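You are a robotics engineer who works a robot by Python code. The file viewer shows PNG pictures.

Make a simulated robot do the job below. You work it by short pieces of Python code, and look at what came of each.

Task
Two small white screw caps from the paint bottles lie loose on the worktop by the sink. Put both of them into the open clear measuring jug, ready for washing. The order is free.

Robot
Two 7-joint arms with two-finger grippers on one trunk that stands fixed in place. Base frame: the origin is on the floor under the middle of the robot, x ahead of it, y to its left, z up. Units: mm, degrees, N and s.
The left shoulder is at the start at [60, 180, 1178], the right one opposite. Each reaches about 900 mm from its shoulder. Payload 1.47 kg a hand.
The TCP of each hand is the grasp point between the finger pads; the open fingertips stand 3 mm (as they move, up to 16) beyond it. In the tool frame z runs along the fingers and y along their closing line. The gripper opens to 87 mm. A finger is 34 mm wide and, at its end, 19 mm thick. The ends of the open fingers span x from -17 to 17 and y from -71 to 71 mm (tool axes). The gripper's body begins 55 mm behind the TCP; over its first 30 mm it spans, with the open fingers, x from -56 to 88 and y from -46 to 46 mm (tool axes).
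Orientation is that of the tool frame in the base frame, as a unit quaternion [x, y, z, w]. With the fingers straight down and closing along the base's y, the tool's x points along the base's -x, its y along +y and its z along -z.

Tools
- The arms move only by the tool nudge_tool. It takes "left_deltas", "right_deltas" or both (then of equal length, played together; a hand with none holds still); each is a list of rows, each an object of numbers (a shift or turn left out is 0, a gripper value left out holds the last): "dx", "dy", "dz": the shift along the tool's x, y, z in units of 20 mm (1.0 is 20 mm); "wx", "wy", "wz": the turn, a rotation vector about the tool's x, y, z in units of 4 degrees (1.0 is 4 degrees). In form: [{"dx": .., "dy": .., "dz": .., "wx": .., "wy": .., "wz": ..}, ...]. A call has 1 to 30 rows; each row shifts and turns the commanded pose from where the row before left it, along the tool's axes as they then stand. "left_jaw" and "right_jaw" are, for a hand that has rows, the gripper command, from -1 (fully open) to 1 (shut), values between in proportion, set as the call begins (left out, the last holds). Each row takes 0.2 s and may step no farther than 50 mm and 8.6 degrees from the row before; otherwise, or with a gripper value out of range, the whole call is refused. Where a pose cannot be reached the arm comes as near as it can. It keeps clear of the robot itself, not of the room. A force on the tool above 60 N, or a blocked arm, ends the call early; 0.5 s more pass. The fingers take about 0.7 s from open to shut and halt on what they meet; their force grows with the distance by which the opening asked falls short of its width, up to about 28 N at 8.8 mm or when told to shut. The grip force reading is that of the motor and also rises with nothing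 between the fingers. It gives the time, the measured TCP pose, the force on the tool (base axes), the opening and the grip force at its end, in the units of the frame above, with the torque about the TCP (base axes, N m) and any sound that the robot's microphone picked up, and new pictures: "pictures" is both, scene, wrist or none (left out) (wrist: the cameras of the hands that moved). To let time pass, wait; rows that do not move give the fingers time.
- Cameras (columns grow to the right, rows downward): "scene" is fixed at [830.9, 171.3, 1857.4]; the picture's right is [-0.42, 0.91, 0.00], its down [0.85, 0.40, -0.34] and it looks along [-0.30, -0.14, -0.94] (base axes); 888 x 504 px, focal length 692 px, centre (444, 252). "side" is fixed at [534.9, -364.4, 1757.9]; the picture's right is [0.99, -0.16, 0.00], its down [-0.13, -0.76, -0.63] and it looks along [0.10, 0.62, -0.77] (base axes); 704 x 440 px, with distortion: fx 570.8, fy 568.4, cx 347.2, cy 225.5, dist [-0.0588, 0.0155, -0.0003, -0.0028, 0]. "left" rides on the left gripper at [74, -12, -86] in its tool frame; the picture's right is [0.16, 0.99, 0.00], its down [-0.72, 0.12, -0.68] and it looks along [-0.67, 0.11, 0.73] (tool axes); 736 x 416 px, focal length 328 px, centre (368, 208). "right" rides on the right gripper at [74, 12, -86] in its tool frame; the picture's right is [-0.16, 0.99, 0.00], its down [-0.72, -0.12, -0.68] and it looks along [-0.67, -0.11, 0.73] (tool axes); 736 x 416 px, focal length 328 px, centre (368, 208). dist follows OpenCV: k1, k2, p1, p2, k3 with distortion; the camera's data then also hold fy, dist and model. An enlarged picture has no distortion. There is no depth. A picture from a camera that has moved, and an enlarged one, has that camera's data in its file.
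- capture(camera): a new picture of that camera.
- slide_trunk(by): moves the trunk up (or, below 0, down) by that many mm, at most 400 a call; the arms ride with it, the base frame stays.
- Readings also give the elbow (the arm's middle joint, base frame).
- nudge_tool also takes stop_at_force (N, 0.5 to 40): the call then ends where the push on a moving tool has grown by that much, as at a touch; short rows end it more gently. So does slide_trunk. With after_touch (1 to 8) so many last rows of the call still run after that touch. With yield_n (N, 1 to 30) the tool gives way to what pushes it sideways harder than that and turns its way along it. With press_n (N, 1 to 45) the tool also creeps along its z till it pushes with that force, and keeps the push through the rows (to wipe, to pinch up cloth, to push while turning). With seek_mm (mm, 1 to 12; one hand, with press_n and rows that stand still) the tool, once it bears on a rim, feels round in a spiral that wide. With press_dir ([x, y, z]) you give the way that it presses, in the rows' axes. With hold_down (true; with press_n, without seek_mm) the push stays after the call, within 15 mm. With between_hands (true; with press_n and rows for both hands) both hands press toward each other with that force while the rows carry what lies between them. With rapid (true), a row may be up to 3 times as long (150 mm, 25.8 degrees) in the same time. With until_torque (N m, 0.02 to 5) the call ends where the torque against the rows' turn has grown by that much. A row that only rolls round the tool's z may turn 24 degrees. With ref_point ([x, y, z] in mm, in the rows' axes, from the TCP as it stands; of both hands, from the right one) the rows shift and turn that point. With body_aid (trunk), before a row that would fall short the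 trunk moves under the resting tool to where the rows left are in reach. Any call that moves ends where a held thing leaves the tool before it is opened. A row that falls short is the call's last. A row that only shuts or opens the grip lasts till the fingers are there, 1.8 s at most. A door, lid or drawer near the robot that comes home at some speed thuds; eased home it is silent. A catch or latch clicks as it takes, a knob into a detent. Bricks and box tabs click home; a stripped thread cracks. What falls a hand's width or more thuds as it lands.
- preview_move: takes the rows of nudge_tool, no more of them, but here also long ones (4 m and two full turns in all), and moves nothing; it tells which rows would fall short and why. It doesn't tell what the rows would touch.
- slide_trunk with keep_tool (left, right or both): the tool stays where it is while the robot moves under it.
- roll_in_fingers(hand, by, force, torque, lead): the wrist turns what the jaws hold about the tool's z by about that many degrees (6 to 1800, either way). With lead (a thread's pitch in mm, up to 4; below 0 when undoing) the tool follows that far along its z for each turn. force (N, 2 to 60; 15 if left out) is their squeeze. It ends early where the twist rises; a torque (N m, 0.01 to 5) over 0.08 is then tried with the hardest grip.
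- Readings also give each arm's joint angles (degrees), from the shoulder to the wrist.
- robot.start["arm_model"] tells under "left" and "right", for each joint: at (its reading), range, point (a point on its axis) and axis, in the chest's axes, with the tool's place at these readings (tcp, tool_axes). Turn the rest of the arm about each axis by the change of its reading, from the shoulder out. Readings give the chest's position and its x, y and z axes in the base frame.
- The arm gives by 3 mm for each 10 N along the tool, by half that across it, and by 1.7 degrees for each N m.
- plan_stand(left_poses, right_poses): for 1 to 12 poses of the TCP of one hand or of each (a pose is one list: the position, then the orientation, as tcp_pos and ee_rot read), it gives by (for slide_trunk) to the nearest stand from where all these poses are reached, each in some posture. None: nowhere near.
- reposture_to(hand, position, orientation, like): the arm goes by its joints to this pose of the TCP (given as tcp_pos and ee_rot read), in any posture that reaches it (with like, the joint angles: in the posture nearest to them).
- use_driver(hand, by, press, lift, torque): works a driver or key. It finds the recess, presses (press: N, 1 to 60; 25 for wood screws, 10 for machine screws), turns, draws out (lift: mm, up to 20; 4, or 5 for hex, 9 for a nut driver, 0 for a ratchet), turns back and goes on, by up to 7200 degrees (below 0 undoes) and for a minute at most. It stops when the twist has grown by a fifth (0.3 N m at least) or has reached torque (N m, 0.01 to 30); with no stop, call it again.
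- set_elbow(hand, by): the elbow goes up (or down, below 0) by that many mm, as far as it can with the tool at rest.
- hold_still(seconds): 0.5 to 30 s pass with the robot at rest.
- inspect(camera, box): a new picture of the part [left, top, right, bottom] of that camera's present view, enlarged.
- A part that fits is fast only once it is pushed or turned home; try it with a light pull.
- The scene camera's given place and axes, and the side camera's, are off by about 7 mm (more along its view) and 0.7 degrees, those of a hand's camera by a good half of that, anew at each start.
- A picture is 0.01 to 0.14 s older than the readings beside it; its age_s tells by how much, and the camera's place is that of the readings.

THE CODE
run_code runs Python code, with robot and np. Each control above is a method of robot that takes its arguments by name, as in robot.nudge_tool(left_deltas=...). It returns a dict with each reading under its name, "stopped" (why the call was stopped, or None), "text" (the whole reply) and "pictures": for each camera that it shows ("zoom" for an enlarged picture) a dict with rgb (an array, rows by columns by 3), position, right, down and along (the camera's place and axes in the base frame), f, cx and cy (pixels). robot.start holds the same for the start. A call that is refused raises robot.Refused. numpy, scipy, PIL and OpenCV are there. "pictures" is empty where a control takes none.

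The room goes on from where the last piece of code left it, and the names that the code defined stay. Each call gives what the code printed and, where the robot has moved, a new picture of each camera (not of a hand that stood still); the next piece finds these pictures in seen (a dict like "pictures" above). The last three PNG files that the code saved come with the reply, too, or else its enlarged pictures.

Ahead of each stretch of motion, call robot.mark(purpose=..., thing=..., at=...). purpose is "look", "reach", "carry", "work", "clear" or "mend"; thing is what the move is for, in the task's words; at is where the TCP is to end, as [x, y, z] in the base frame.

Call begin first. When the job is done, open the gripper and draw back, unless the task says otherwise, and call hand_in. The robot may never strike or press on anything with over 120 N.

Request:
begin()

```text
The code runs in /workdir/runs/start0.
time: 0.0
left_tcp_pos: [519.0, 277.6, 1279.1]
left_ee_rot: [-0.001, 1.0, 0.0, 0.0]
left_ft_force: [-1.5, 1.1, 0.2]
left_wrist_torque: [-0.02, 0.01, 0.01]
left_width: 86.4
left_finger_force: 0.1
left_joint angles: [-0.1, 13.7, 1.1, 88.8, -20.7, 78.6, 5.6]
left_elbow: [185.8, 297.7, 1501.5]
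right_tcp_pos: [540.5, -162.9, 1283.6]
right_ee_rot: [0.0, 1.0, 0.0, -0.001]
right_ft_force: [-0.2, -0.1, -0.2]
right_wrist_torque: [-0.02, -0.01, 0.0]
right_width: 86.8
right_finger_force: 0.1
right_joint angles: [-20.0, 20.5, -8.4, 85.5, -17.0, 79.0, 16.0]
right_elbow: [215.3, -247.6, 1504.4]
trunk travel left (down, up): [-178.0, 52.0]
chest position: [29.2, 0.1, 1177.3]
chest axes: [[1.0, 0.0, 0.0], [0.0, 1.0, 0.0], [0.0, 0.0, 1.0]]
at 0 s; pictures: scene, right, left, side
```

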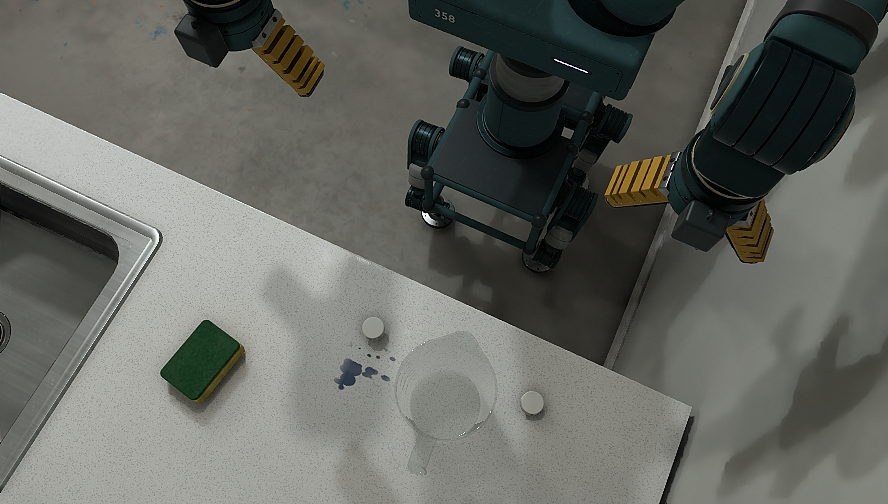

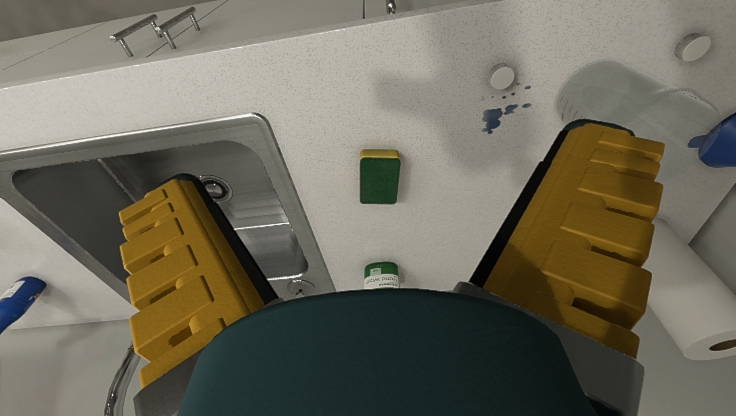

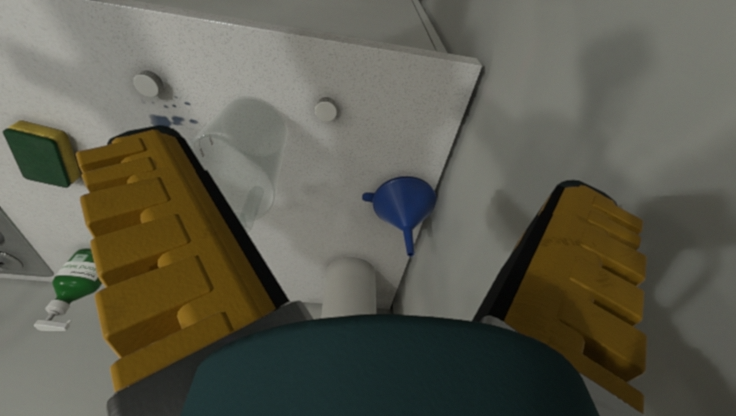

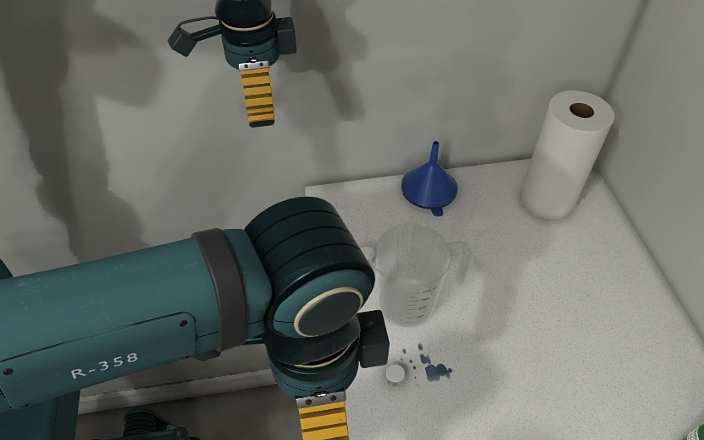

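```python
import pprint
print(robot.start.keys())
for k,v in robot.start['pictures'].items():
    print(k,{a:b for a,b in v.items() if a!='rgb'})
pprint.pprint(robot.start['arm_model'])
from PIL import Image
z1=robot.inspect(camera='scene',box=[340,290,580,490])
z2=robot.inspect(camera='side',box=[340,200,500,400])
for n,z in (('z1',z1),('z2',z2)):
    p=z['pictures']['zoom']; print({a:b for a,b in p.items() if a!='rgb'},p['rgb'].shape)
    Image.fromarray(p['rgb']).save(n+'.png')
```

```text
dict_keys(['stopped', 'text', 'time', 'left_tcp_pos', 'left_ee_rot', 'left_ft_force', 'left_wrist_torque', 'left_width', 'left_finger_force', 'left_joint angles', 'left_elbow', 'right_tcp_pos', 'right_ee_rot', 'right_ft_force', 'right_wrist_torque', 'right_width', 'right_finger_force', 'right_joint angles', 'right_elbow', 'trunk travel left (down, up)', 'chest position', 'chest axes', 'pictures', 'arm_model'])
scene {'position': array([ 830.9,  171.3, 1857.4]), 'right': array([-0.4202,  0.9074,  0.    ]), 'down': array([ 0.8547,  0.3958, -0.3359]), 'along': array([-0.3048, -0.1411, -0.9419]), 'f': 692.4, 'cx': 444.0, 'cy': 252.0, 'age_s': 0.03}
right {'position': array([ 468.1, -151.4, 1370.3]), 'right': array([1.589e-01, 9.873e-01, 4.000e-04]), 'down': array([ 0.7243, -0.1169,  0.6795]), 'along': array([ 0.6709, -0.1076, -0.7337]), 'f': 328.2, 'cx': 368.0, 'cy': 208.0, 'age_s': 0.042}
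left {'position': array([ 445.8,  265.8, 1365.6]), 'right': array([-1.575e-01,  9.875e-01,  5.000e-04]), 'down': array([0.7232, 0.115 , 0.681 ]), 'along': array([ 0.6724,  0.1075, -0.7324]), 'f': 328.2, 'cx': 368.0, 'cy': 208.0, 'age_s': 0.04}
side {'position': array([ 534.9, -364.4, 1757.9]), 'right': array([ 0.9864, -0.1646,  0.    ]), 'down': array([-0.1276, -0.7643, -0.6322]), 'along': array([ 0.1041,  0.6235, -0.7748]), 'f': 570.8, 'cx': 347.2, 'cy': 225.5, 'fy': 568.4, 'dist': array([-0.0588,  0.0155, -0.0003, -0.0028,  0.    ]), 'model': 'radial', 'age_s': 0.043}
{'left': {'at': [-0.13, 13.72, 1.11, 88.84, -20.73, 78.64, 5.55],
          'axis': [[0.0, 0.3429, 0.9394],
                   [0.0023, 0.9394, -0.3429],
                   [-0.2372, -0.3326, -0.9128],
                   [0.021, 0.9376, -0.3471],
                   [-0.9758, 0.0948, 0.1969],
                   [0.0967, 0.9953, 0.0],
                   [-0.0001, 0.0, 1.0]],
          'point': [[30.0, 122.9, -155.6],
                    [30.0, 179.7, 0.0],
                    [55.9, 216.0, 99.7],
                    [152.8, 297.0, 324.2],
                    [265.9, 299.3, 337.4],
                    [488.8, 277.7, 292.4],
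                    [488.8, 277.7, 222.4]],
          'range': [[-129.0, 129.0],
                    [-84.0, 118.0],
                    [-147.0, 147.0],
                    [2.0, 147.0],
                    [-164.0, 164.0],
                    [-115.0, 115.0],
                    [-172.0, 172.0]],
          'slides': [False, False, False, False, False, False, False],
          'tcp': [488.9, 277.7, 100.0],
          'tool_axes': [[-1.0, -0.0001, -0.0001],
                        [-0.0001, 1.0, 0.0],
                        [0.0001, 0.0, -1.0]]},
 'right': {'at': [-19.99, 20.47, -8.38, 85.48, -16.98, 79.05, 15.98],
           'axis': [[0.0, 0.3429, -0.9394],
                    [-0.3418, 0.8828, 0.3222],
                    [0.3287, -0.209, 0.9211],
                    [-0.2099, 0.9347, 0.287],
                    [0.9439, 0.2703, -0.19],
                    [-0.2753, 0.9614, 0.0002],
                    [0.0, 0.0002, -1.0]],
           'point': [[30.0, -122.9, -155.6],
                     [30.0, -179.7, 0.0],
                     [65.9, -202.5, 100.6],
                     [184.2, -245.0, 325.4],
                     [295.2, -224.6, 340.2],
                     [510.9, -162.8, 296.8],
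                     [510.9, -162.8, 226.8]],
           'range': [[-129.0, 129.0],
                     [-84.0, 118.0],
                     [-147.0, 147.0],
                     [2.0, 147.0],
                     [-164.0, 164.0],
                     [-115.0, 115.0],
                     [-172.0, 172.0]],
           'slides': [False, False, False, False, False, False, False],
           'tcp': [510.9, -162.8, 104.4],
           'tool_axes': [[-1.0, 0.0, 0.0],
                         [0.0, 1.0, 0.0002],
                         [0.0, 0.0002, -1.0]]}}
{'position': array([ 830.9,  171.3, 1857.4]), 'right': array([-0.4202,  0.9074,  0.    ]), 'down': array([ 0.8547,  0.3958, -0.3359]), 'along': array([-0.3048, -0.1411, -0.9419]), 'f': 1744.8, 'cx': 403.7, 'cy': -95.8, 'age_s': 0.03} (504, 888, 3)
{'position': array([ 534.9, -364.4, 1757.9]), 'right': array([ 0.9864, -0.1646,  0.    ]), 'down': array([-0.1276, -0.7643, -0.6322]), 'along': array([ 0.1041,  0.6235, -0.7748]), 'f': 1241.5, 'cx': 191.4, 'cy': 56.0, 'age_s': 0.043} (442, 704, 3)
at 0 s; pictures: z1.png, z2.png
```

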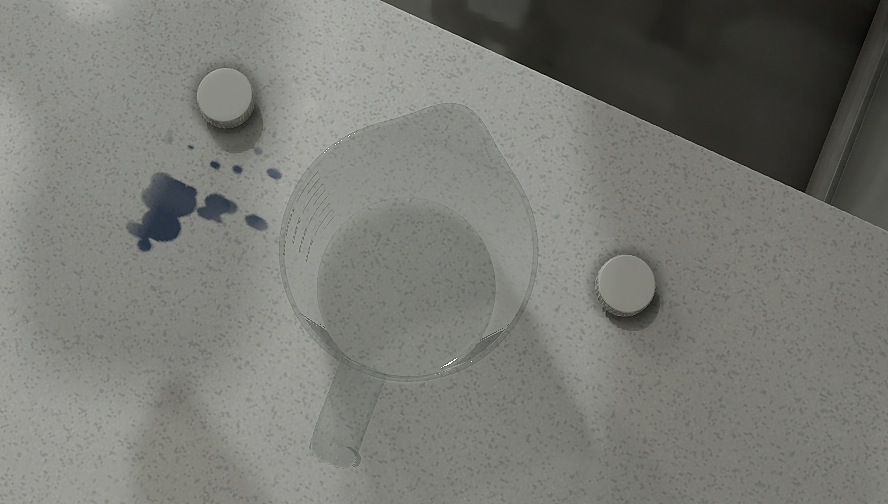

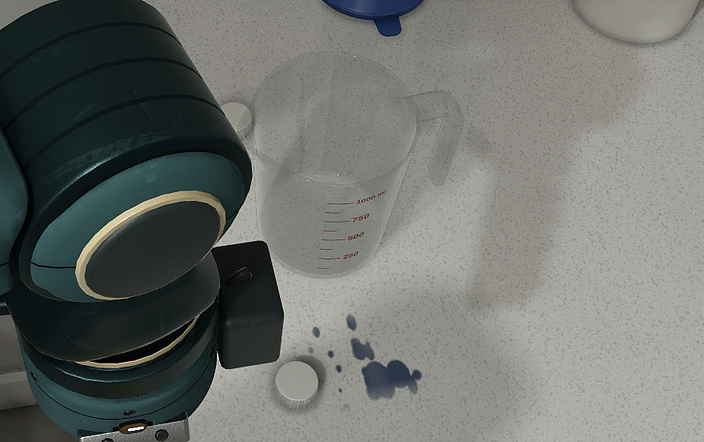

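```python
def ray(p,u,v):
    d=np.array(p['along'])+np.array(p['right'])*(u-p['cx'])/p['f']+np.array(p['down'])*(v-p['cy'])/p.get('fy',p['f'])
    return np.array(p['position'],float),d/np.linalg.norm(d)
def tri(rs):
    A=np.zeros((3,3));b=np.zeros(3)
    for o,d in rs:
        M=np.eye(3)-np.outer(d,d);A+=M;b+=M@o
    x=np.linalg.solve(A,b)
    return x,[round(float(np.linalg.norm(np.cross(x-o,d))),1) for o,d in rs]
def onz(p,u,v,z):
    o,d=ray(p,u,v);return o+d*(z-o[2])/d[2]
def proj(p,X):
    d=np.array(X,float)-p['position'];z=d@p['along']
    return np.array([p['cx']+p['f']*(d@p['right'])/z,p['cy']+p.get('fy',p['f'])*(d@p['down'])/z])
P=robot.start['pictures'];Z1=z1['pictures']['zoom'];Z2=z2['pictures']['zoom']
zr=robot.inspect(camera='right',box=[470,10,736,170])['pictures']['zoom']
zl=robot.inspect(camera='left',box=[110,50,370,240])['pictures']['zoom']
Image.fromarray(zr['rgb']).save('zr.png');Image.fromarray(zl['rgb']).save('zl.png')
print(tri([ray(Z1,224.5,95.5),ray(Z2,297,381)]))
print(tri([ray(Z1,224.5,95.5),ray(Z2,297,381),ray(P['right'],503,77),ray(P['left'],146,85)]))
print(tri([ray(Z1,626.5,283),ray(P['right'],696,48),ray(P['left'],325.5,111)]))
```

```text
(array([671.40250649,  -7.56291916, 936.47704932]), [1.7, 1.7])
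(array([669.69456757,  -3.52447639, 928.39614199]), [6.6, 1.6, 6.3, 2.3])
(array([669.68267621, 234.95626738, 927.18521411]), [8.4, 4.5, 5.4])
at 0 s; pictures: zr.png, zl.png
```

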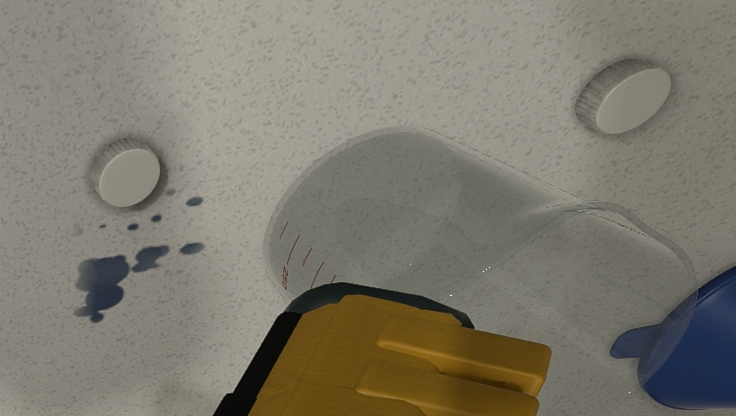

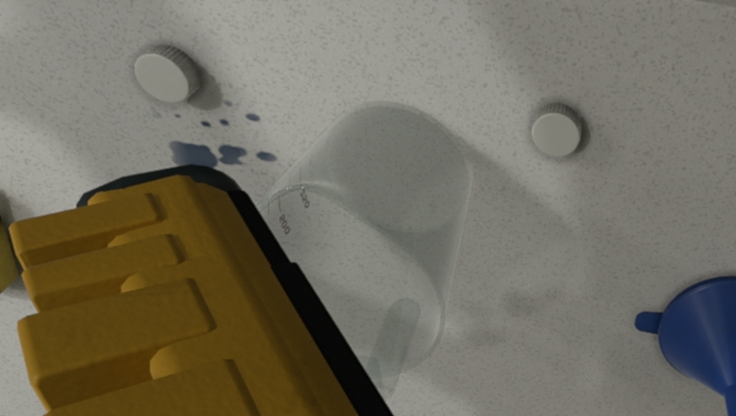

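```python
from scipy.optimize import least_squares
from scipy.spatial.transform import Rotation as Rot
cams={'s':Z1,'d':Z2,'r':zr,'l':zl}
obs={'A':{'s':(224.5,95.5),'d':(297,381),'r':(129,178),'l':(161.5,77)},
'B':{'s':(626.5,283),'r':(633,101),'l':(555.5,134.5)},
'p1':{'s':(191,147),'r':(103,226),'l':(177,115),'d':(341,390)},
'p2':{'s':(215,164),'r':(133,227),'l':(205,123),'d':(339,368)},
'p3':{'s':(237,169),'r':(156,218),'l':(224,122),'d':(331,354)},
'p5':{'s':(274,173),'r':(194,202),'l':(252,117),'d':(316,331)},
'p6':{'s':(256,222),'r':(192,248),'l':(266,156),'d':(351,322)},
'tab':{'r':(613,349),'l':(637,322),'d':(389,34)},
}
def adj(p,x):
    R=Rot.from_rotvec(np.radians(x[3:6])).as_matrix();q=dict(p)
    q['position']=p['position']+x[:3]
    for k in('right','down','along'):q[k]=R@p[k]
    return q
names=list(obs);cn=list(cams)
X0=np.array([tri([ray(cams[c],*uv) for c,uv in obs[n].items()])[0] for n in names])
def res(x):
    r=[];cs={}
    for i,c in enumerate(cn):
        xx=x[6*i:6*i+6];cs[c]=adj(cams[c],xx);s=1 if c in 'sd' else .55
        r+=list(xx[:3]/(5*s))+list(xx[3:]/(.45*s))
    X=x[24:].reshape(-1,3)
    for n,Xi in zip(names,X):
        for c,uv in obs[n].items(): r+=list((proj(cs[c],Xi)-uv)/(1.0 if n!='tab' else 3))
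    r+=list((X[2:7,2]-X[2:7,2].mean())/.3)+[(X[0,2]-X[1,2])/.3]
    return np.array(r)
s=least_squares(res,np.r_[np.zeros(24),X0.ravel()])
print(s.cost);print(s.x[:24].reshape(4,6).round(2))
for n,X in zip(names,s.x[24:].reshape(-1,3)):print(n,X.round(1))
cov=np.linalg.inv(s.jac.T@s.jac);print(np.sqrt(np.diag(cov))[24:30])
C={c:adj(cams[c],s.x[6*i:6*i+6]) for i,c in enumerate(cn)}
corr={c:s.x[6*i:6*i+6] for i,c in enumerate(cn)}
zc=s.x[26]
print('cap dia',np.linalg.norm(onz(C['s'],197,95,zc)-onz(C['s'],252,95,zc)),np.linalg.norm(onz(C['s'],598,283,zc)-onz(C['s'],655,283,zc)))
```

```text
8.79626923536925
[[-1.41  3.89  5.4   0.46  0.26  0.22]
 [-3.12  1.6   0.77  0.31  0.29 -0.45]
 [ 0.63  0.69  1.45  0.09 -0.11  0.17]
 [ 0.74 -2.36 -3.32 -0.02  0.11 -0.12]]
A [6.663e+02 7.000e-01 9.334e+02]
B [666.4 237.9 933.3]
p1 [697.7  -5.3 919.7]
p2 [700.6  11.  919.7]
p3 [697.8  23.1 919.6]
p5 [691.4  42.2 919.7]
p6 [718.9  45.4 919.6]
tab [826.6 312.9 919. ]
[2.65549466 2.1918464  4.56113969 2.70482903 2.64748616 4.56340496]
cap dia 29.887158231009874 29.99422700061654
at 0 s; pictures: none, as the robot has not moved
```

```python
import cv2
a=robot.inspect(camera='scene',box=[385,320,510,480])['pictures']['zoom']
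b=robot.inspect(camera='side',box=[360,215,480,335])['pictures']['zoom']
def enh(im):
    g=im.astype(float);lo,hi=np.percentile(g,[2,99.5]);lo=max(lo,90)
    return np.clip((g-lo)/(hi-lo)*255,0,255).astype(np.uint8)
Image.fromarray(enh(a['rgb'])).save('a.png');Image.fromarray(enh(b['rgb'])).save('b.png')
Ca=adj(a,corr['s']);Cb=adj(b,corr['d'])
```

```text
at 0 s; pictures: a.png, b.png
```

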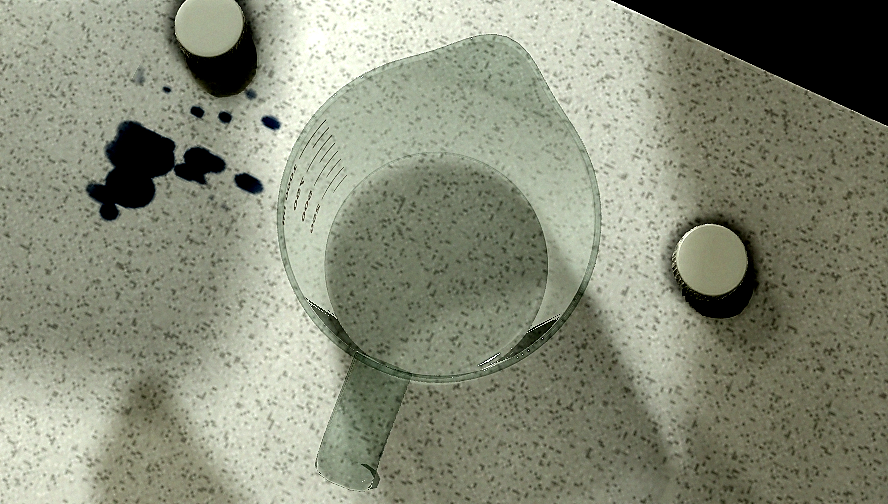

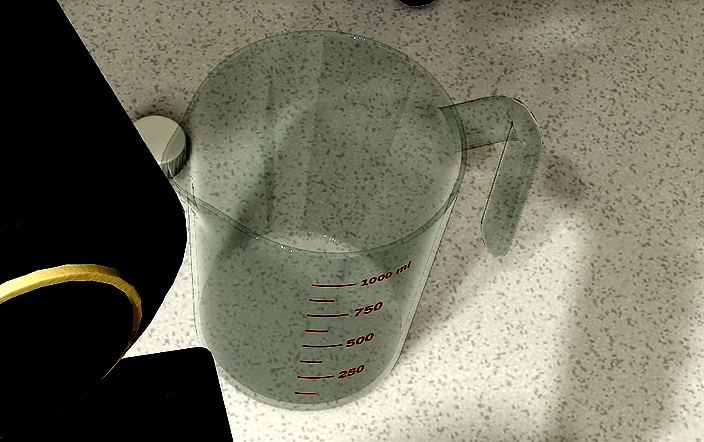

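```python
ra=[(277,215),(286,160),(310,116),(345,84),(601,225),(595,180),(590,280),(556,335),(500,372),(440,383),(380,371),(320,328),(287,273)]
rb=[(320,30),(260,42),(215,72),(390,44),(440,85),(467,150),(452,200),(400,242),(330,256),(280,250)]
def f(x):
    r=[]
    for c,pts in((Ca,ra),(Cb,rb)):
        for u,v in pts: r.append(np.linalg.norm(onz(c,u,v,x[2])[:2]-x[:2])-x[3])
    return r
s2=least_squares(f,[720,120,1080,58]);print(s2.x,np.round(s2.fun,1))
ba=[(325,262),(436,152),(548,262),(358,185),(515,185),(520,335)]
s3=least_squares(lambda x:[np.linalg.norm(onz(Ca,u,v,922)[:2]-x[:2])-x[2] for u,v in ba],[720,120,48]);print(s3.x,s3.fun.round(1))
print('spout',onz(Ca,500,35,s2.x[2]),'handle',onz(Ca,345,488,s2.x[2]-10))
print('edge',onz(C['s'],382,0,920),onz(C['s'],887,229,920))
print('B side',proj(Cb,[666.4,237.9,933.3]))
S=adj(P['scene'],corr['s']);print('corner',onz(S,691,407,920),onz(S,660,503,920))
L=adj(P['left'],corr['l']);print('funnel',onz(L,404,204,925),onz(L,404,178,920))
```

```text
[ 716.49621557  132.81882904 1060.4123708    59.01546739] [-0.   0.6  0.9  0.6  0.3 -0.1  0.4  0.8  0.5  0.2 -0.1 -0.5 -0.4  0.2
 -1.1 -1.6  1.2 -0.6 -0.2 -0.5 -1.  -0.5  0.8]
[715.18287663 132.8949011   46.94096035] [ 0.3 -0.2  0.6 -0.2  0.  -0.5]
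spout [ 645.84802703  125.28399891 1060.4123708 ] handle [ 816.15987573  142.80448524 1050.4123708 ]
edge [577.62423735  53.55828512 920.        ] [577.87495327 354.96256013 920.        ]
B side [153.47286278 139.13807343]
corner [579.29636901 434.10357252 920.        ] [712.20936213 436.07418654 920.        ]
funnel [826.8336414  388.84180023 925.        ] [773.25505484 376.6849546  920.        ]
at 0 s; pictures: none, as the robot has not moved
```

```python
g1=robot.inspect(camera='side',box=[150,0,330,135])['pictures']['zoom']
g2=robot.inspect(camera='scene',box=[590,0,888,290])['pictures']['zoom']
Image.fromarray(np.clip((g1['rgb']/255.)**.6*255,0,255).astype(np.uint8)).save('g1.png');Image.fromarray(np.clip((g2['rgb']/255.)**.6*255,0,255).astype(np.uint8)).save('g2.png')
G1=adj(g1,corr['d']);G2=adj(g2,corr['s'])
T=np.array(robot.start['left_tcp_pos'])
for dz in (0,55,85,122,192):print(dz,proj(G1,T+[0,0,dz]).round(),proj(G2,T+[0,0,dz]).round())
print(proj(G1,P['left']['position']),proj(G2,P['left']['position']))
```

```text
0 [413. 306.] [533. 387.]
55 [396. 194.] [572. 344.]
85 [386. 127.] [596. 317.]
122 [372.  38.] [629. 280.]
192 [ 342. -152.] [705. 194.]
[192.93074012 160.63491609] [619.24371407 180.21982659]
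at 0 s; pictures: g1.png, g2.png
```

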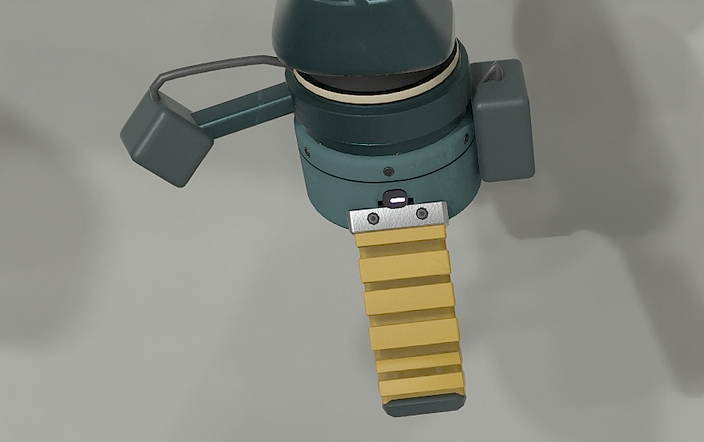

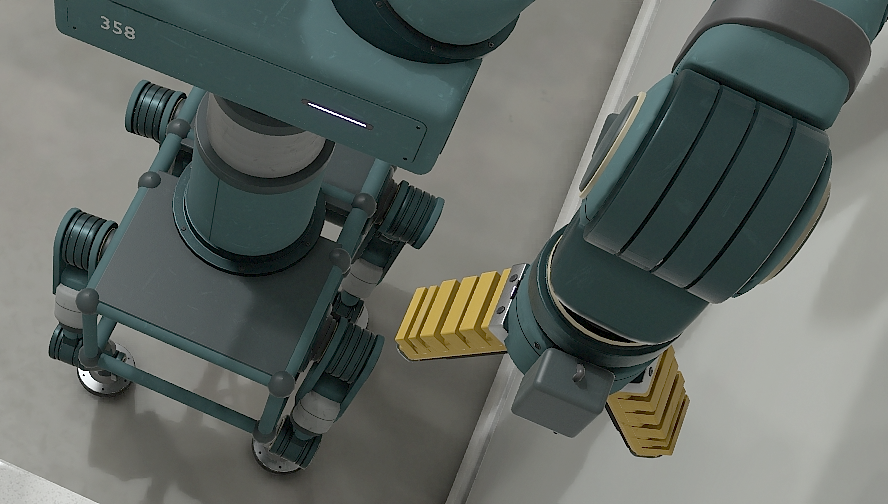

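```python
from scipy.spatial.transform import Slerp
from scipy.interpolate import splprep,splev
state=robot.start
def Rdown(yaw): return Rot.from_euler('z',yaw,degrees=True)*Rot.from_quat([0,1,0,0])
def jaw(w): return 1-2*w/87.
def rounded(pts,rad):
    pts=[np.array(p,float) for p in pts];out=[pts[0]]
    for i in range(1,len(pts)-1):
        a,b,c=pts[i-1:i+2];r=rad[i-1] if hasattr(rad,'__len__') else rad
        r1=min(r,np.linalg.norm(a-b)*(.5 if i>1 else .9));r2=min(r,np.linalg.norm(c-b)*(.5 if i<len(pts)-2 else .9))
        p=b+(a-b)/np.linalg.norm(a-b)*r1;q=b+(c-b)/np.linalg.norm(c-b)*r2
        for t in np.linspace(0,1,25): out.append((1-t)**2*p+2*t*(1-t)*b+t*t*q)
    out.append(pts[-1]);return np.array(out)
def plan(way,R1,step=35,rad=40,p0=None,R0=None):
    p0=np.array(state['left_tcp_pos'],float) if p0 is None else np.array(p0,float)
    R0=Rot.from_quat(state['left_ee_rot']) if R0 is None else R0
    c=rounded([p0]+list(way),rad);s=np.r_[0,np.cumsum(np.linalg.norm(np.diff(c,axis=0),axis=1))]
    n=max(3,int(np.ceil(s[-1]/step))+2)
    w=np.array([min(1,(i+.7)/2.2,(n-i-.4)/2.6) for i in range(n)]);u=np.cumsum(w)/w.sum()
    ps=np.array([np.interp(u*s[-1],s,c[:,k]) for k in range(3)]).T
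    sl=Slerp([0,1],Rot.concatenate([R0,R1]));rows=[];p,R=p0,R0
    for ui,q in zip(u,ps):
        Rn=sl(min(ui,1));d=R.inv().apply(q-p)/20;wv=(R.inv()*Rn).as_rotvec(degrees=True)/4
        rows.append(dict(zip(('dx','dy','dz','wx','wy','wz'),map(float,np.r_[d,wv]))));p,R=q,Rn
    return rows,ps
RG=Rdown(-10)
rows,ps=plan([[658,243,980]],RG,step=42)
print(len(rows),robot.preview_move(left_deltas=rows)['text'])
q=list(RG.as_quat())
print(robot.plan_stand(left_poses=[[666,238,937]+q,[716,133,1100]+q,[716,133,1003]+q,[666,1,937]+q,[666,1,1100]+q])['text'])
# lowest points of the box and the camera on the hand
def ony(p,u,v,y):
    o,d=ray(p,u,v);return o+d*(y-o[1])/d[1]
print('box',ony(G1,533,178,T[1]-19)-T,'cam',ony(G1,181,187,T[1]-12-19)-T,'tip',ony(G1,425,412,T[1]-68)-T)
print(tri([ray(G1,533,178),ray(G2,513,411)])[0]-T, tri([ray(G1,386,414),ray(G2,414,289)])[0]-T,tri([ray(G1,465,404),ray(G2,398,349)])[0]-T)
```

```text
10 every row is in reach
by: 0.0
box [ 53.95324307 -19.          68.40775576] cam [-77.15563937 -31.          88.18736739] tip [ -0.42767021 -68.          -0.55446376]
[ 53.0273372  -17.20308463  68.10427313] [-17.38581694 -78.17921887  11.36886719] [ 14.66285176 -72.88066771   6.188427  ]
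at 0 s; pictures: scene, side
```

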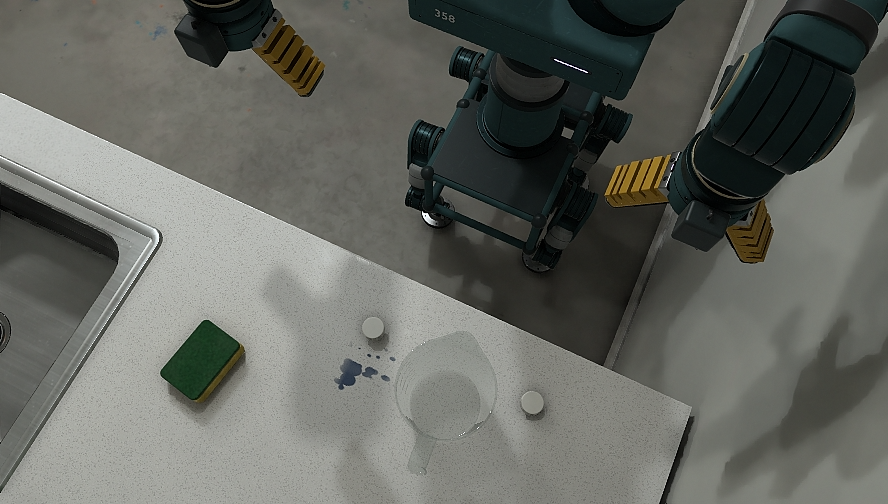

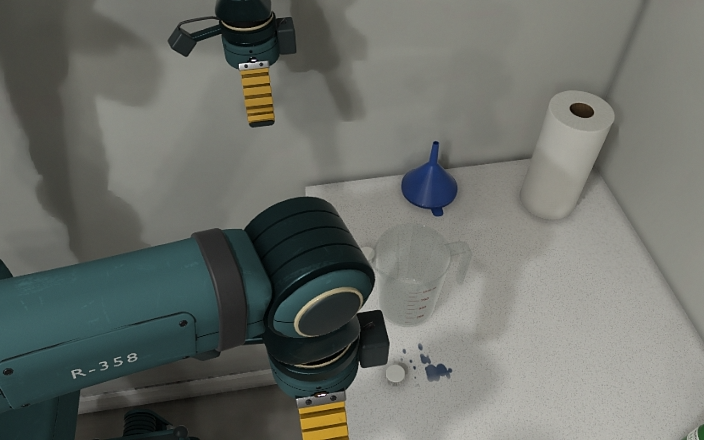

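```python
rows,ps=plan([[657,242,975]],RG,step=42)
robot.mark(purpose='reach',thing='white screw cap left of the jug',at=[657,242,975])
state=robot.nudge_tool(left_deltas=rows,left_jaw=jaw(46))
print(state['text'])
```

```text
time: 2.5
left_tcp_pos: [656.8, 242.0, 970.5]
left_ee_rot: [0.086, 0.996, -0.001, 0.002]
left_ft_force: [0.2, -1.0, 0.8]
left_wrist_torque: [0.01, -0.02, 0.0]
left_width: 47.5
left_finger_force: 3.9
left_joint angles: [5.7, 53.2, -0.7, 75.2, -24.8, 52.0, -0.5]
left_elbow: [372.0, 273.4, 1342.2]
right_tcp_pos: [540.4, -163.0, 1283.8]
right_ee_rot: [0.0, 1.0, 0.0, -0.001]
right_ft_force: [-0.5, -0.3, -1.7]
right_wrist_torque: [0.02, -0.05, -0.01]
right_width: 86.8
right_finger_force: 0.1
right_joint angles: [-20.0, 20.5, -8.4, 85.5, -17.0, 79.0, 16.0]
right_elbow: [215.3, -247.6, 1504.4]
left joints allow a turn about the tool's z of: [190.0, -220.0]
trunk travel left (down, up): [-178.0, 52.0]
chest position: [29.1, -0.0, 1177.4]
chest axes: [[1.0, 0.0, 0.0001], [0.0, 1.0, 0.0001], [-0.0001, -0.0001, 1.0]]
at 2 s; pictures: scene, left, side
```

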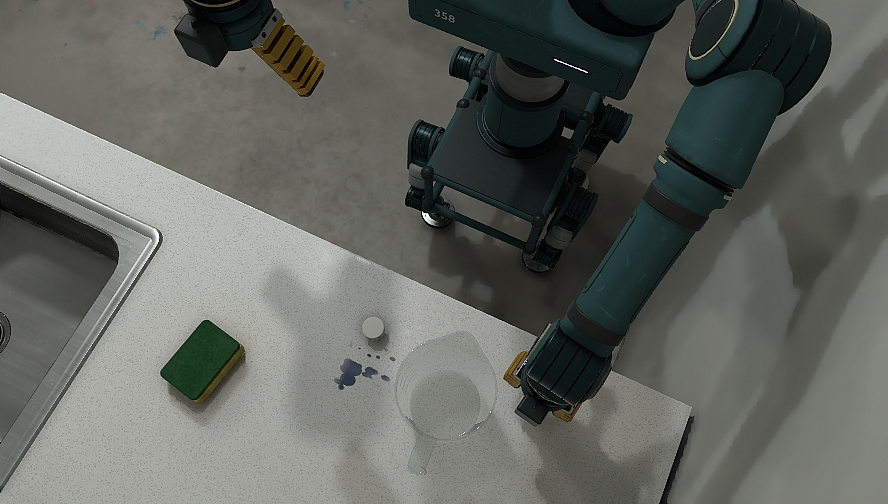

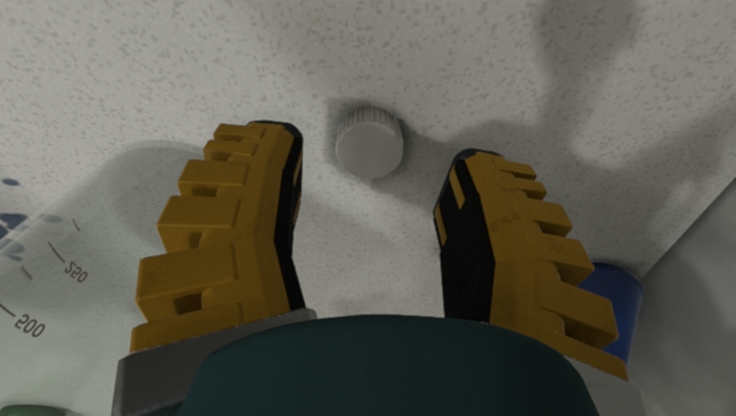

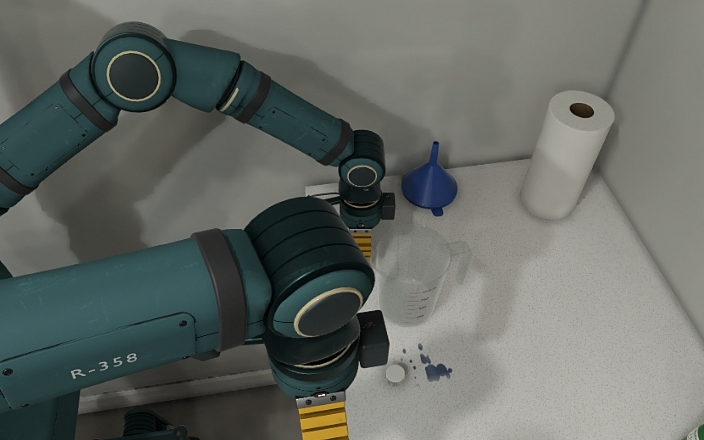

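```python
r=robot.inspect(camera='left',box=[240,80,520,240]);w1=r['pictures']['zoom']
print({a:b for a,b in w1.items() if a!='rgb'});print(r['text'])
Rm=Rot.from_quat(state['left_ee_rot']);print(Rm.inv().apply(w1['position']-np.array(state['left_tcp_pos'])))
Image.fromarray(np.clip((w1['rgb']/255.)**.7*300,0,255).astype(np.uint8)).save('w1.png')
W1=seen['left']
print(proj(w1,[666.4,237.9,933.3]),proj(W1,[691.4,42.2,919.7]),proj(W1,[718.9,45.4,919.7]))
```

```text
{'position': array([ 582.3,  242.6, 1058. ]), 'right': array([ 0.0155,  0.9999, -0.0012]), 'down': array([ 0.7319, -0.0105,  0.6813]), 'along': array([ 0.6812, -0.0114, -0.732 ]), 'f': 853.3, 'cx': 336.8, 'cy': 332.8, 'age_s': 0.031}
2.60 times; it has an f, cx and cy of its own
[ 73.13573944 -12.32365289 -87.78468657]
[318.16154037 198.7045867 ] [  1.6281531  185.35714636] [ 42.53630811 221.06608915]
at 2 s; pictures: w1.png
```

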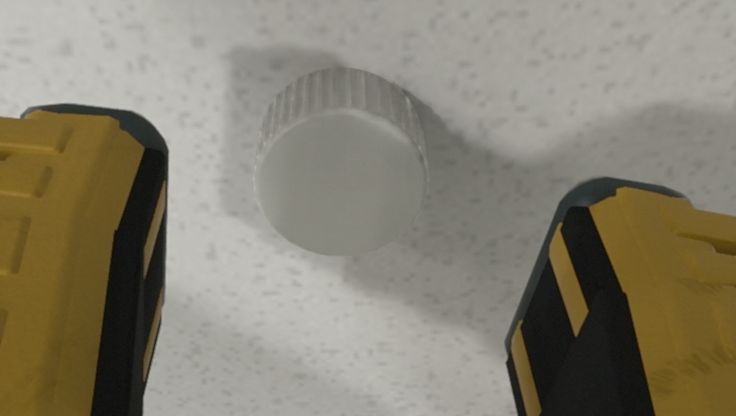

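```python
w2=robot.inspect(camera='left',box=[0,150,180,260])['pictures']['zoom']
Image.fromarray(np.clip((w2['rgb']/255.)**.7*300,0,255).astype(np.uint8)).save('w2.png')
def totool(p,st):
    R=Rot.from_quat(st['left_ee_rot']).inv();q=dict(p)
    q['position']=np.array([74.,-12,-86])
    for k in('right','down','along'):q[k]=R.apply(p[k])
    return q
wt=totool(w1,state)
def onx(p,u,v,x):
    o,d=ray(p,u,v);return o+d*(x-o[0])/d[0]
for a_,b_ in (((143,148),(590,208)),((110,116),(622,187)),((165,152),(570,206))):
    o,d=ray(wt,*b_);m=np.array([1,-1,1])
    print(onx(wt,*a_,17).round(1),onx(wt,*b_,17).round(1),tri([ray(wt,*a_),(o*m,d*m)]))
print('tips',onx(wt,100,106,15),onx(wt,625,177,15))
s1=robot.inspect(camera='scene',box=[480,320,620,440])['pictures']['zoom']
d1=robot.inspect(camera='side',box=[320,170,440,280])['pictures']['zoom']
Image.fromarray(np.clip((s1['rgb']/255.)**.6*270,0,255).astype(np.uint8)).save('s1.png');Image.fromarray(np.clip((d1['rgb']/255.)**.6*270,0,255).astype(np.uint8)).save('d1.png')
```

```text
[ 17.  -26.8   5.7] [17.  30.2  5.8] (array([ 24.03560405, -24.97169523,  -5.58989394]), [0.0, 0.0])
[ 17.  -32.   12.1] [17.  36.2 12.1] (array([ 25.47843843, -29.00769569,  -2.47701633]), [0.0, 0.0])
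[ 17.  -24.1   5.4] [17.  27.5  5.6] (array([ 23.94657819, -22.63461166,  -5.62155731]), [0.0, 0.0])
tips [ 15.         -34.40755927  17.75284422] [15.         39.05937644 18.43661951]
at 2 s; pictures: w2.png, s1.png, d1.png
```

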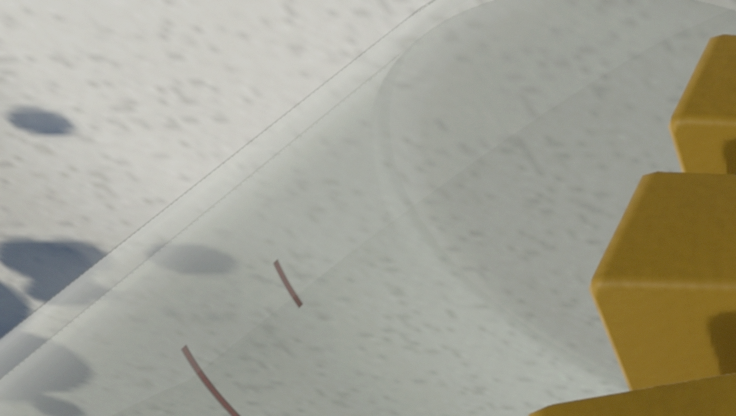

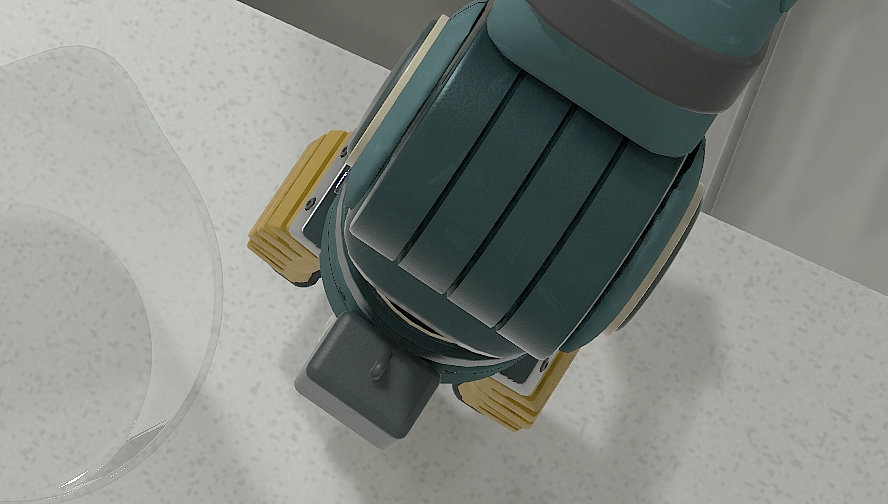

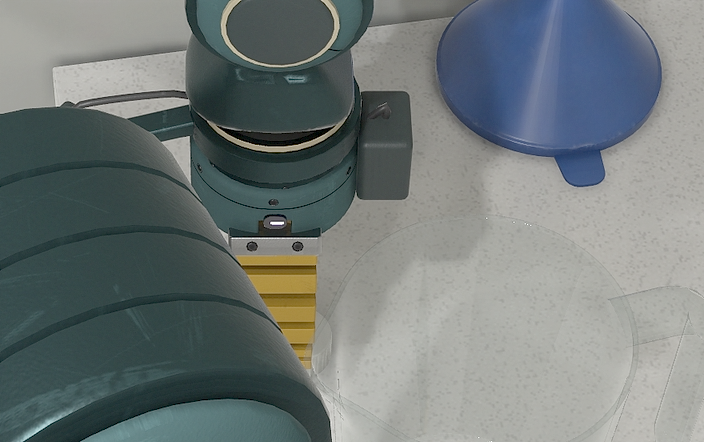

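```python
st1=state
def handcam(p,st,x):
    R=Rot.from_quat(st['left_ee_rot'])
    return adj(p,np.r_[R.apply(x[:3]),R.apply(x[3:6])])
obs['B']['w']=(340.5,179);obs['p5']['w2']=(41,121);obs['p6']['w2']=(192,258)
sym=(((143,148),(590,208)),((110,116),(622,187)),((165,152),(570,206)))
capB=[(254,183),(427,183),(340,108),(340,255),(279,131),(402,130),(280,234),(401,234)]
def mk(x):
    cs={c:adj(cams[c],x[6*i:6*i+6]) for i,c in enumerate('sdr')}
    h=x[18:24];cs['l']=adj(handcam(zl,robot.start,h),np.r_[x[-3:],0,0,0])
    cs['w']=adj(handcam(w1,st1,h),np.r_[x[-6:-3],0,0,0]);cs['w2']=adj(handcam(w2,st1,h),np.r_[x[-6:-3],0,0,0]);return cs
def res2(x):
    r=[]
    for i,c in enumerate('sdrl'):
        xx=x[6*i:6*i+6];s=1 if c in 'sd' else .55
        r+=list(xx[:3]/(5*s))+list(xx[3:]/(.45*s))
    r+=list(x[-6:]/1.0)
    cs=mk(x);X=x[24:-6].reshape(-1,3)
    for n,Xi in zip(names,X):
        for c,uv in obs[n].items():
            if c!='w': r+=list((proj(cs[c],Xi)-uv)/(3 if n=='tab' or c=='w2' else 1.))
    r+=list((X[2:7,2]-X[2:7,2].mean())/.3)+[(X[0,2]-X[1,2])/.3]
    for u,v in capB:r.append((np.linalg.norm(onz(cs['w'],u,v,X[1,2]-.5)[:2]-X[1,:2])-15)/.4)
    w=adj(wt,x[18:24])
    for a_,b_ in sym:
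        A_,B_=onx(w,*a_,17),onx(w,*b_,17);r+=[(A_[1]+B_[1])/1.,(A_[2]-B_[2])/1.]
    return np.array(r)
s=least_squares(res2,np.r_[np.zeros(24),X0.ravel(),np.zeros(6)])
print(s.cost);print(s.x[:24].reshape(4,6).round(2),s.x[-6:].round(1))
for n,X in zip(names,s.x[24:-6].reshape(-1,3)):print(n,X.round(1))
cov=np.linalg.inv(s.jac.T@s.jac);print(np.sqrt(np.diag(cov))[18:30].round(2))
H=s.x[18:24];w=adj(wt,H);print('tips',onx(w,100,106,15),onx(w,625,177,15),onx(w,165,152,17),onx(w,570,206,17))
corr={c:s.x[6*i:6*i+6] for i,c in enumerate('sdr')}
Ca=adj(a,corr['s']);Cb=adj(b,corr['d']);print(least_squares(f,[720,120,1080,58]).x)
```

```text
12.191422537848615
[[-0.79  4.42  6.45  0.52  0.18  0.29]
 [-3.11  0.76  0.87  0.24  0.28 -0.47]
 [ 0.37  0.2   0.59  0.02 -0.04  0.15]
 [-1.71 -1.59  2.83 -0.07  0.31  0.04]] [ 0.5 -0.6  0.9 -0.4  0.3 -1.2]
A [6.673e+02 9.000e-01 9.285e+02]
B [667.1 239.6 928.6]
p1 [699.   -5.1 914.2]
p2 [701.9  11.3 914.2]
p3 [699.   23.5 914.1]
p5 [692.5  42.8 914.1]
p6 [720.3  46.  914.1]
tab [828.9 315.6 913.2]
[2.03 0.71 2.26 0.15 0.17 0.16 2.16 1.24 2.63 2.17 0.94 2.61]
tips [ 15.         -35.47882511  18.89985186] [15.         36.52343038 19.40358431] [ 17.         -25.36298007   6.6217115 ] [17.         25.08460586  6.6956432 ]
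[ 717.65673447  133.80497052 1056.12737965   59.34761657]
at 2 s; pictures: none, as the robot has not moved
```

```python
tgt=[666,240.3,934]
rows,ps=plan([[664,240.6,955],tgt],RG,step=10,rad=12)
robot.mark(purpose='reach',thing='white screw cap left of the jug',at=tgt)
state=robot.nudge_tool(left_deltas=rows,stop_at_force=6)
print(state['text'])
```

```text
time: 4.6
left_tcp_pos: [665.7, 239.9, 939.0]
left_ee_rot: [0.091, 0.996, 0.003, -0.002]
left_ft_force: [-0.2, 0.3, -0.1]
left_wrist_torque: [0.01, -0.02, 0.04]
left_width: 47.5
left_finger_force: 3.9
left_joint angles: [6.1, 57.9, -1.2, 72.0, -25.3, 50.7, -0.8]
left_elbow: [386.2, 270.0, 1317.3]
right_tcp_pos: [540.5, -162.9, 1283.6]
right_ee_rot: [0.0, 1.0, 0.0, -0.001]
right_ft_force: [1.5, 0.3, -0.3]
right_wrist_torque: [-0.01, -0.02, 0.03]
right_width: 86.8
right_finger_force: 0.0
right_joint angles: [-20.0, 20.5, -8.4, 85.5, -17.0, 79.0, 16.0]
right_elbow: [215.3, -247.6, 1504.4]
left joints allow a turn about the tool's z of: [190.0, -220.0]
trunk travel left (down, up): [-178.0, 52.0]
chest position: [29.2, 0.1, 1177.3]
chest axes: [[1.0, 0.0, 0.0], [0.0, 1.0, 0.0], [0.0, 0.0, 1.0]]
at 5 s; pictures: scene, left, side
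```

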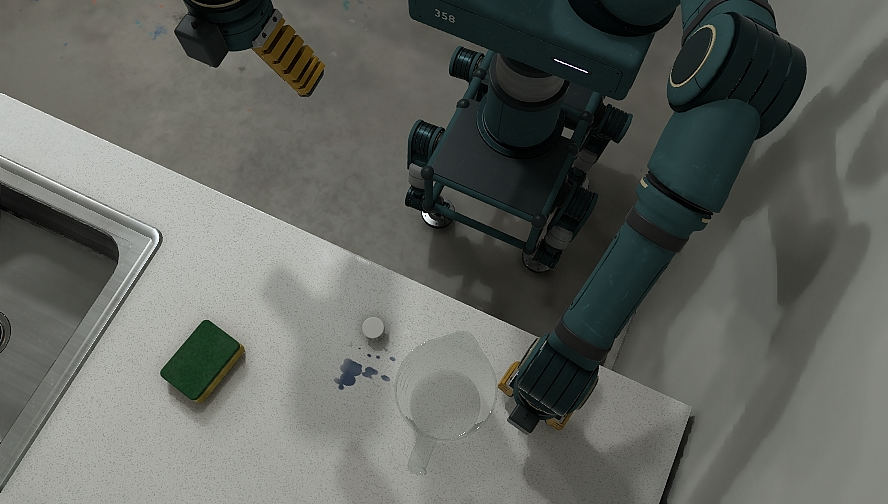

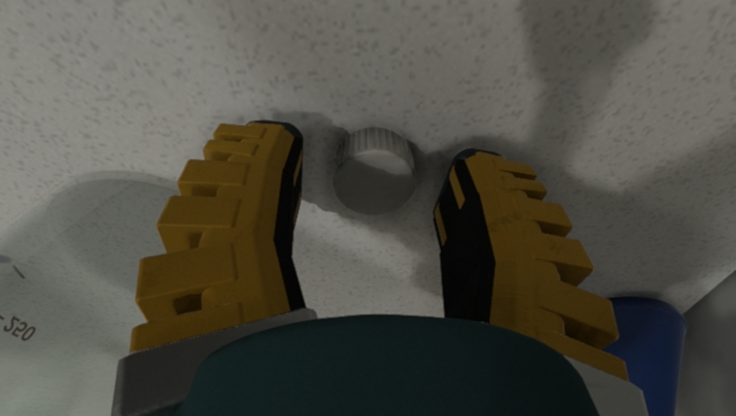

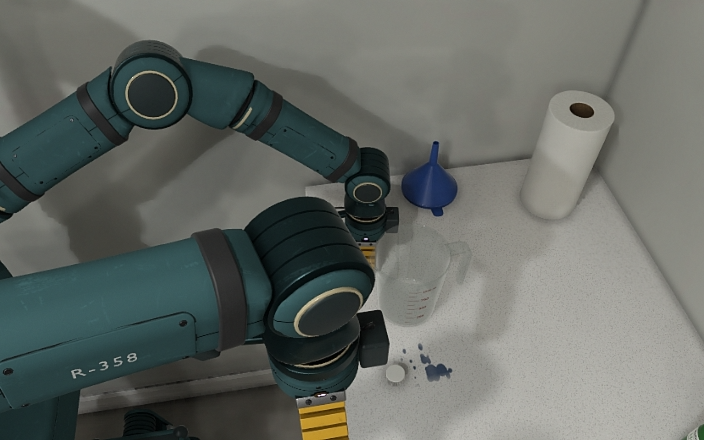

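```python
w3=robot.inspect(camera='left',box=[240,90,520,250])['pictures']['zoom'];st2=state
Image.fromarray(np.clip((w3['rgb']/255.)**.55*330,0,255).astype(np.uint8)).save('w3.png')
def fk(st):
    m=robot.start['arm_model']['left'];q=np.array(st['left_joint angles'])-m['at']
    Rr=np.eye(3);t=np.zeros(3)
    for qi,ax,pt in zip(q,m['axis'],m['point']):
        Ri=Rot.from_rotvec(np.radians(qi)*np.array(ax)).as_matrix();ti=np.array(pt)-Ri@np.array(pt)
        t=Rr@ti+t;Rr=Rr@Ri
    return Rr@np.array(m['tcp'])+t+np.array(st['chest position'])
for st,p in((robot.start,zl),(st1,w1),(st2,w3)):
    print(fk(st).round(1),st['left_tcp_pos'],(p['position']-Rot.from_quat(st['left_ee_rot']).apply([74,-12,-86])).round(1))
```

```text
[ 518.3  278.1 1277.6] [519.0, 277.6, 1279.1] [ 519.8  277.9 1279.6]
[656.6 242.6 971.2] [656.8, 242.0, 970.5] [657.6 241.5 972.3]
[664.4 240.2 936.7] [665.7, 239.9, 939.0] [664.  240.1 938.1]
at 5 s; pictures: w3.png
```

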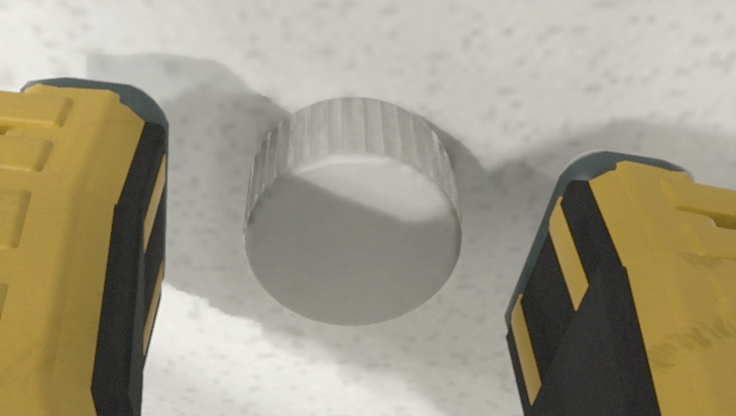

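```python
robot.mark(purpose='reach',thing='white screw cap left of the jug',at=[666,240,936])
state=robot.nudge_tool(left_deltas=[{'dz':0.08},{},{},{}],left_jaw=jaw(20),pictures='wrist')
print(state['text'])
```

```text
time: 5.5
left_tcp_pos: [665.7, 241.1, 937.4]
left_ee_rot: [0.091, 0.996, 0.003, -0.002]
left_ft_force: [-0.3, -1.0, 2.0]
left_mean force: [0.0, 0.02, 0.96]
left_wrist_torque: [0.03, -0.03, -0.01]
left_width: 24.2
left_finger_force: 12.6
left_joint angles: [6.2, 58.0, -1.2, 71.8, -25.3, 50.7, -1.0]
left_elbow: [384.6, 268.6, 1318.0]
right_tcp_pos: [540.4, -162.9, 1283.7]
right_ee_rot: [0.0, 1.0, 0.0, -0.001]
right_ft_force: [0.5, 0.0, -0.6]
right_mean force: [0.05, -0.19, -0.23]
right_wrist_torque: [0.0, 0.02, 0.02]
right_width: 86.8
right_finger_force: 0.1
right_joint angles: [-20.0, 20.5, -8.4, 85.5, -17.0, 79.0, 16.0]
right_elbow: [215.3, -247.6, 1504.4]
left joints allow a turn about the tool's z of: [190.0, -220.0]
trunk travel left (down, up): [-178.0, 52.0]
chest position: [29.1, 0.1, 1177.3]
chest axes: [[1.0, 0.0, 0.0001], [0.0, 1.0, 0.0], [-0.0001, 0.0, 1.0]]
at 6 s; pictures: scene, left, side
```

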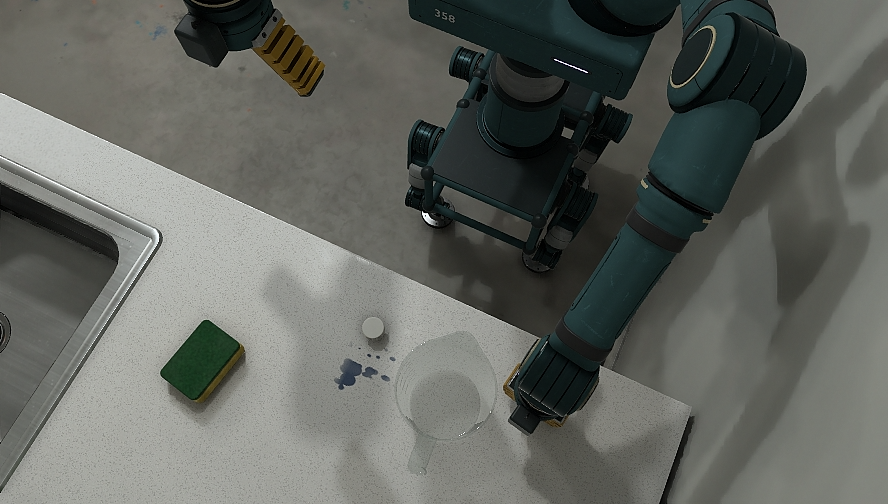

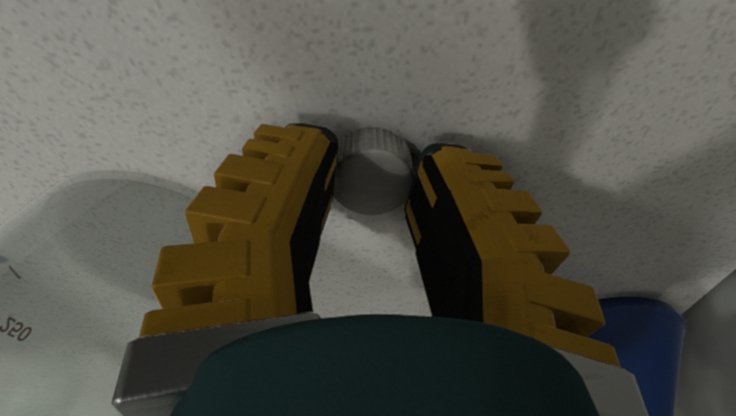

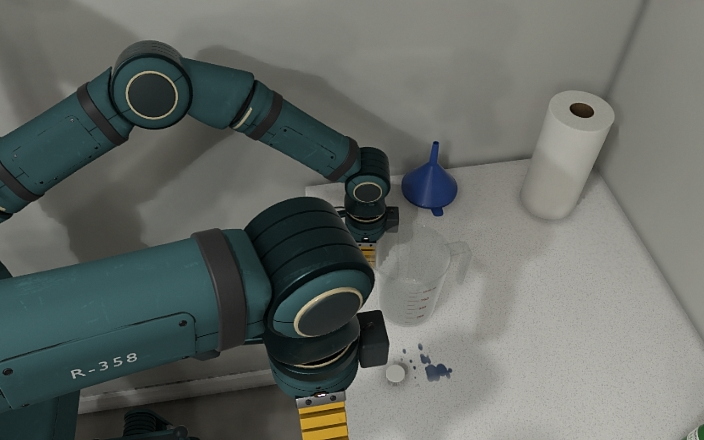

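```python
r=robot.inspect(camera='left',box=[280,100,480,240]);w4=r['pictures']['zoom'];print(r['text'],r.get('left_width'),r.get('left_finger_force'))
Image.fromarray(np.clip((w4['rgb']/255.)**.55*330,0,255).astype(np.uint8)).save('w4.png')
```

```text
2.97 times; it has an f, cx and cy of its own None None
at 6 s; pictures: w4.png
```

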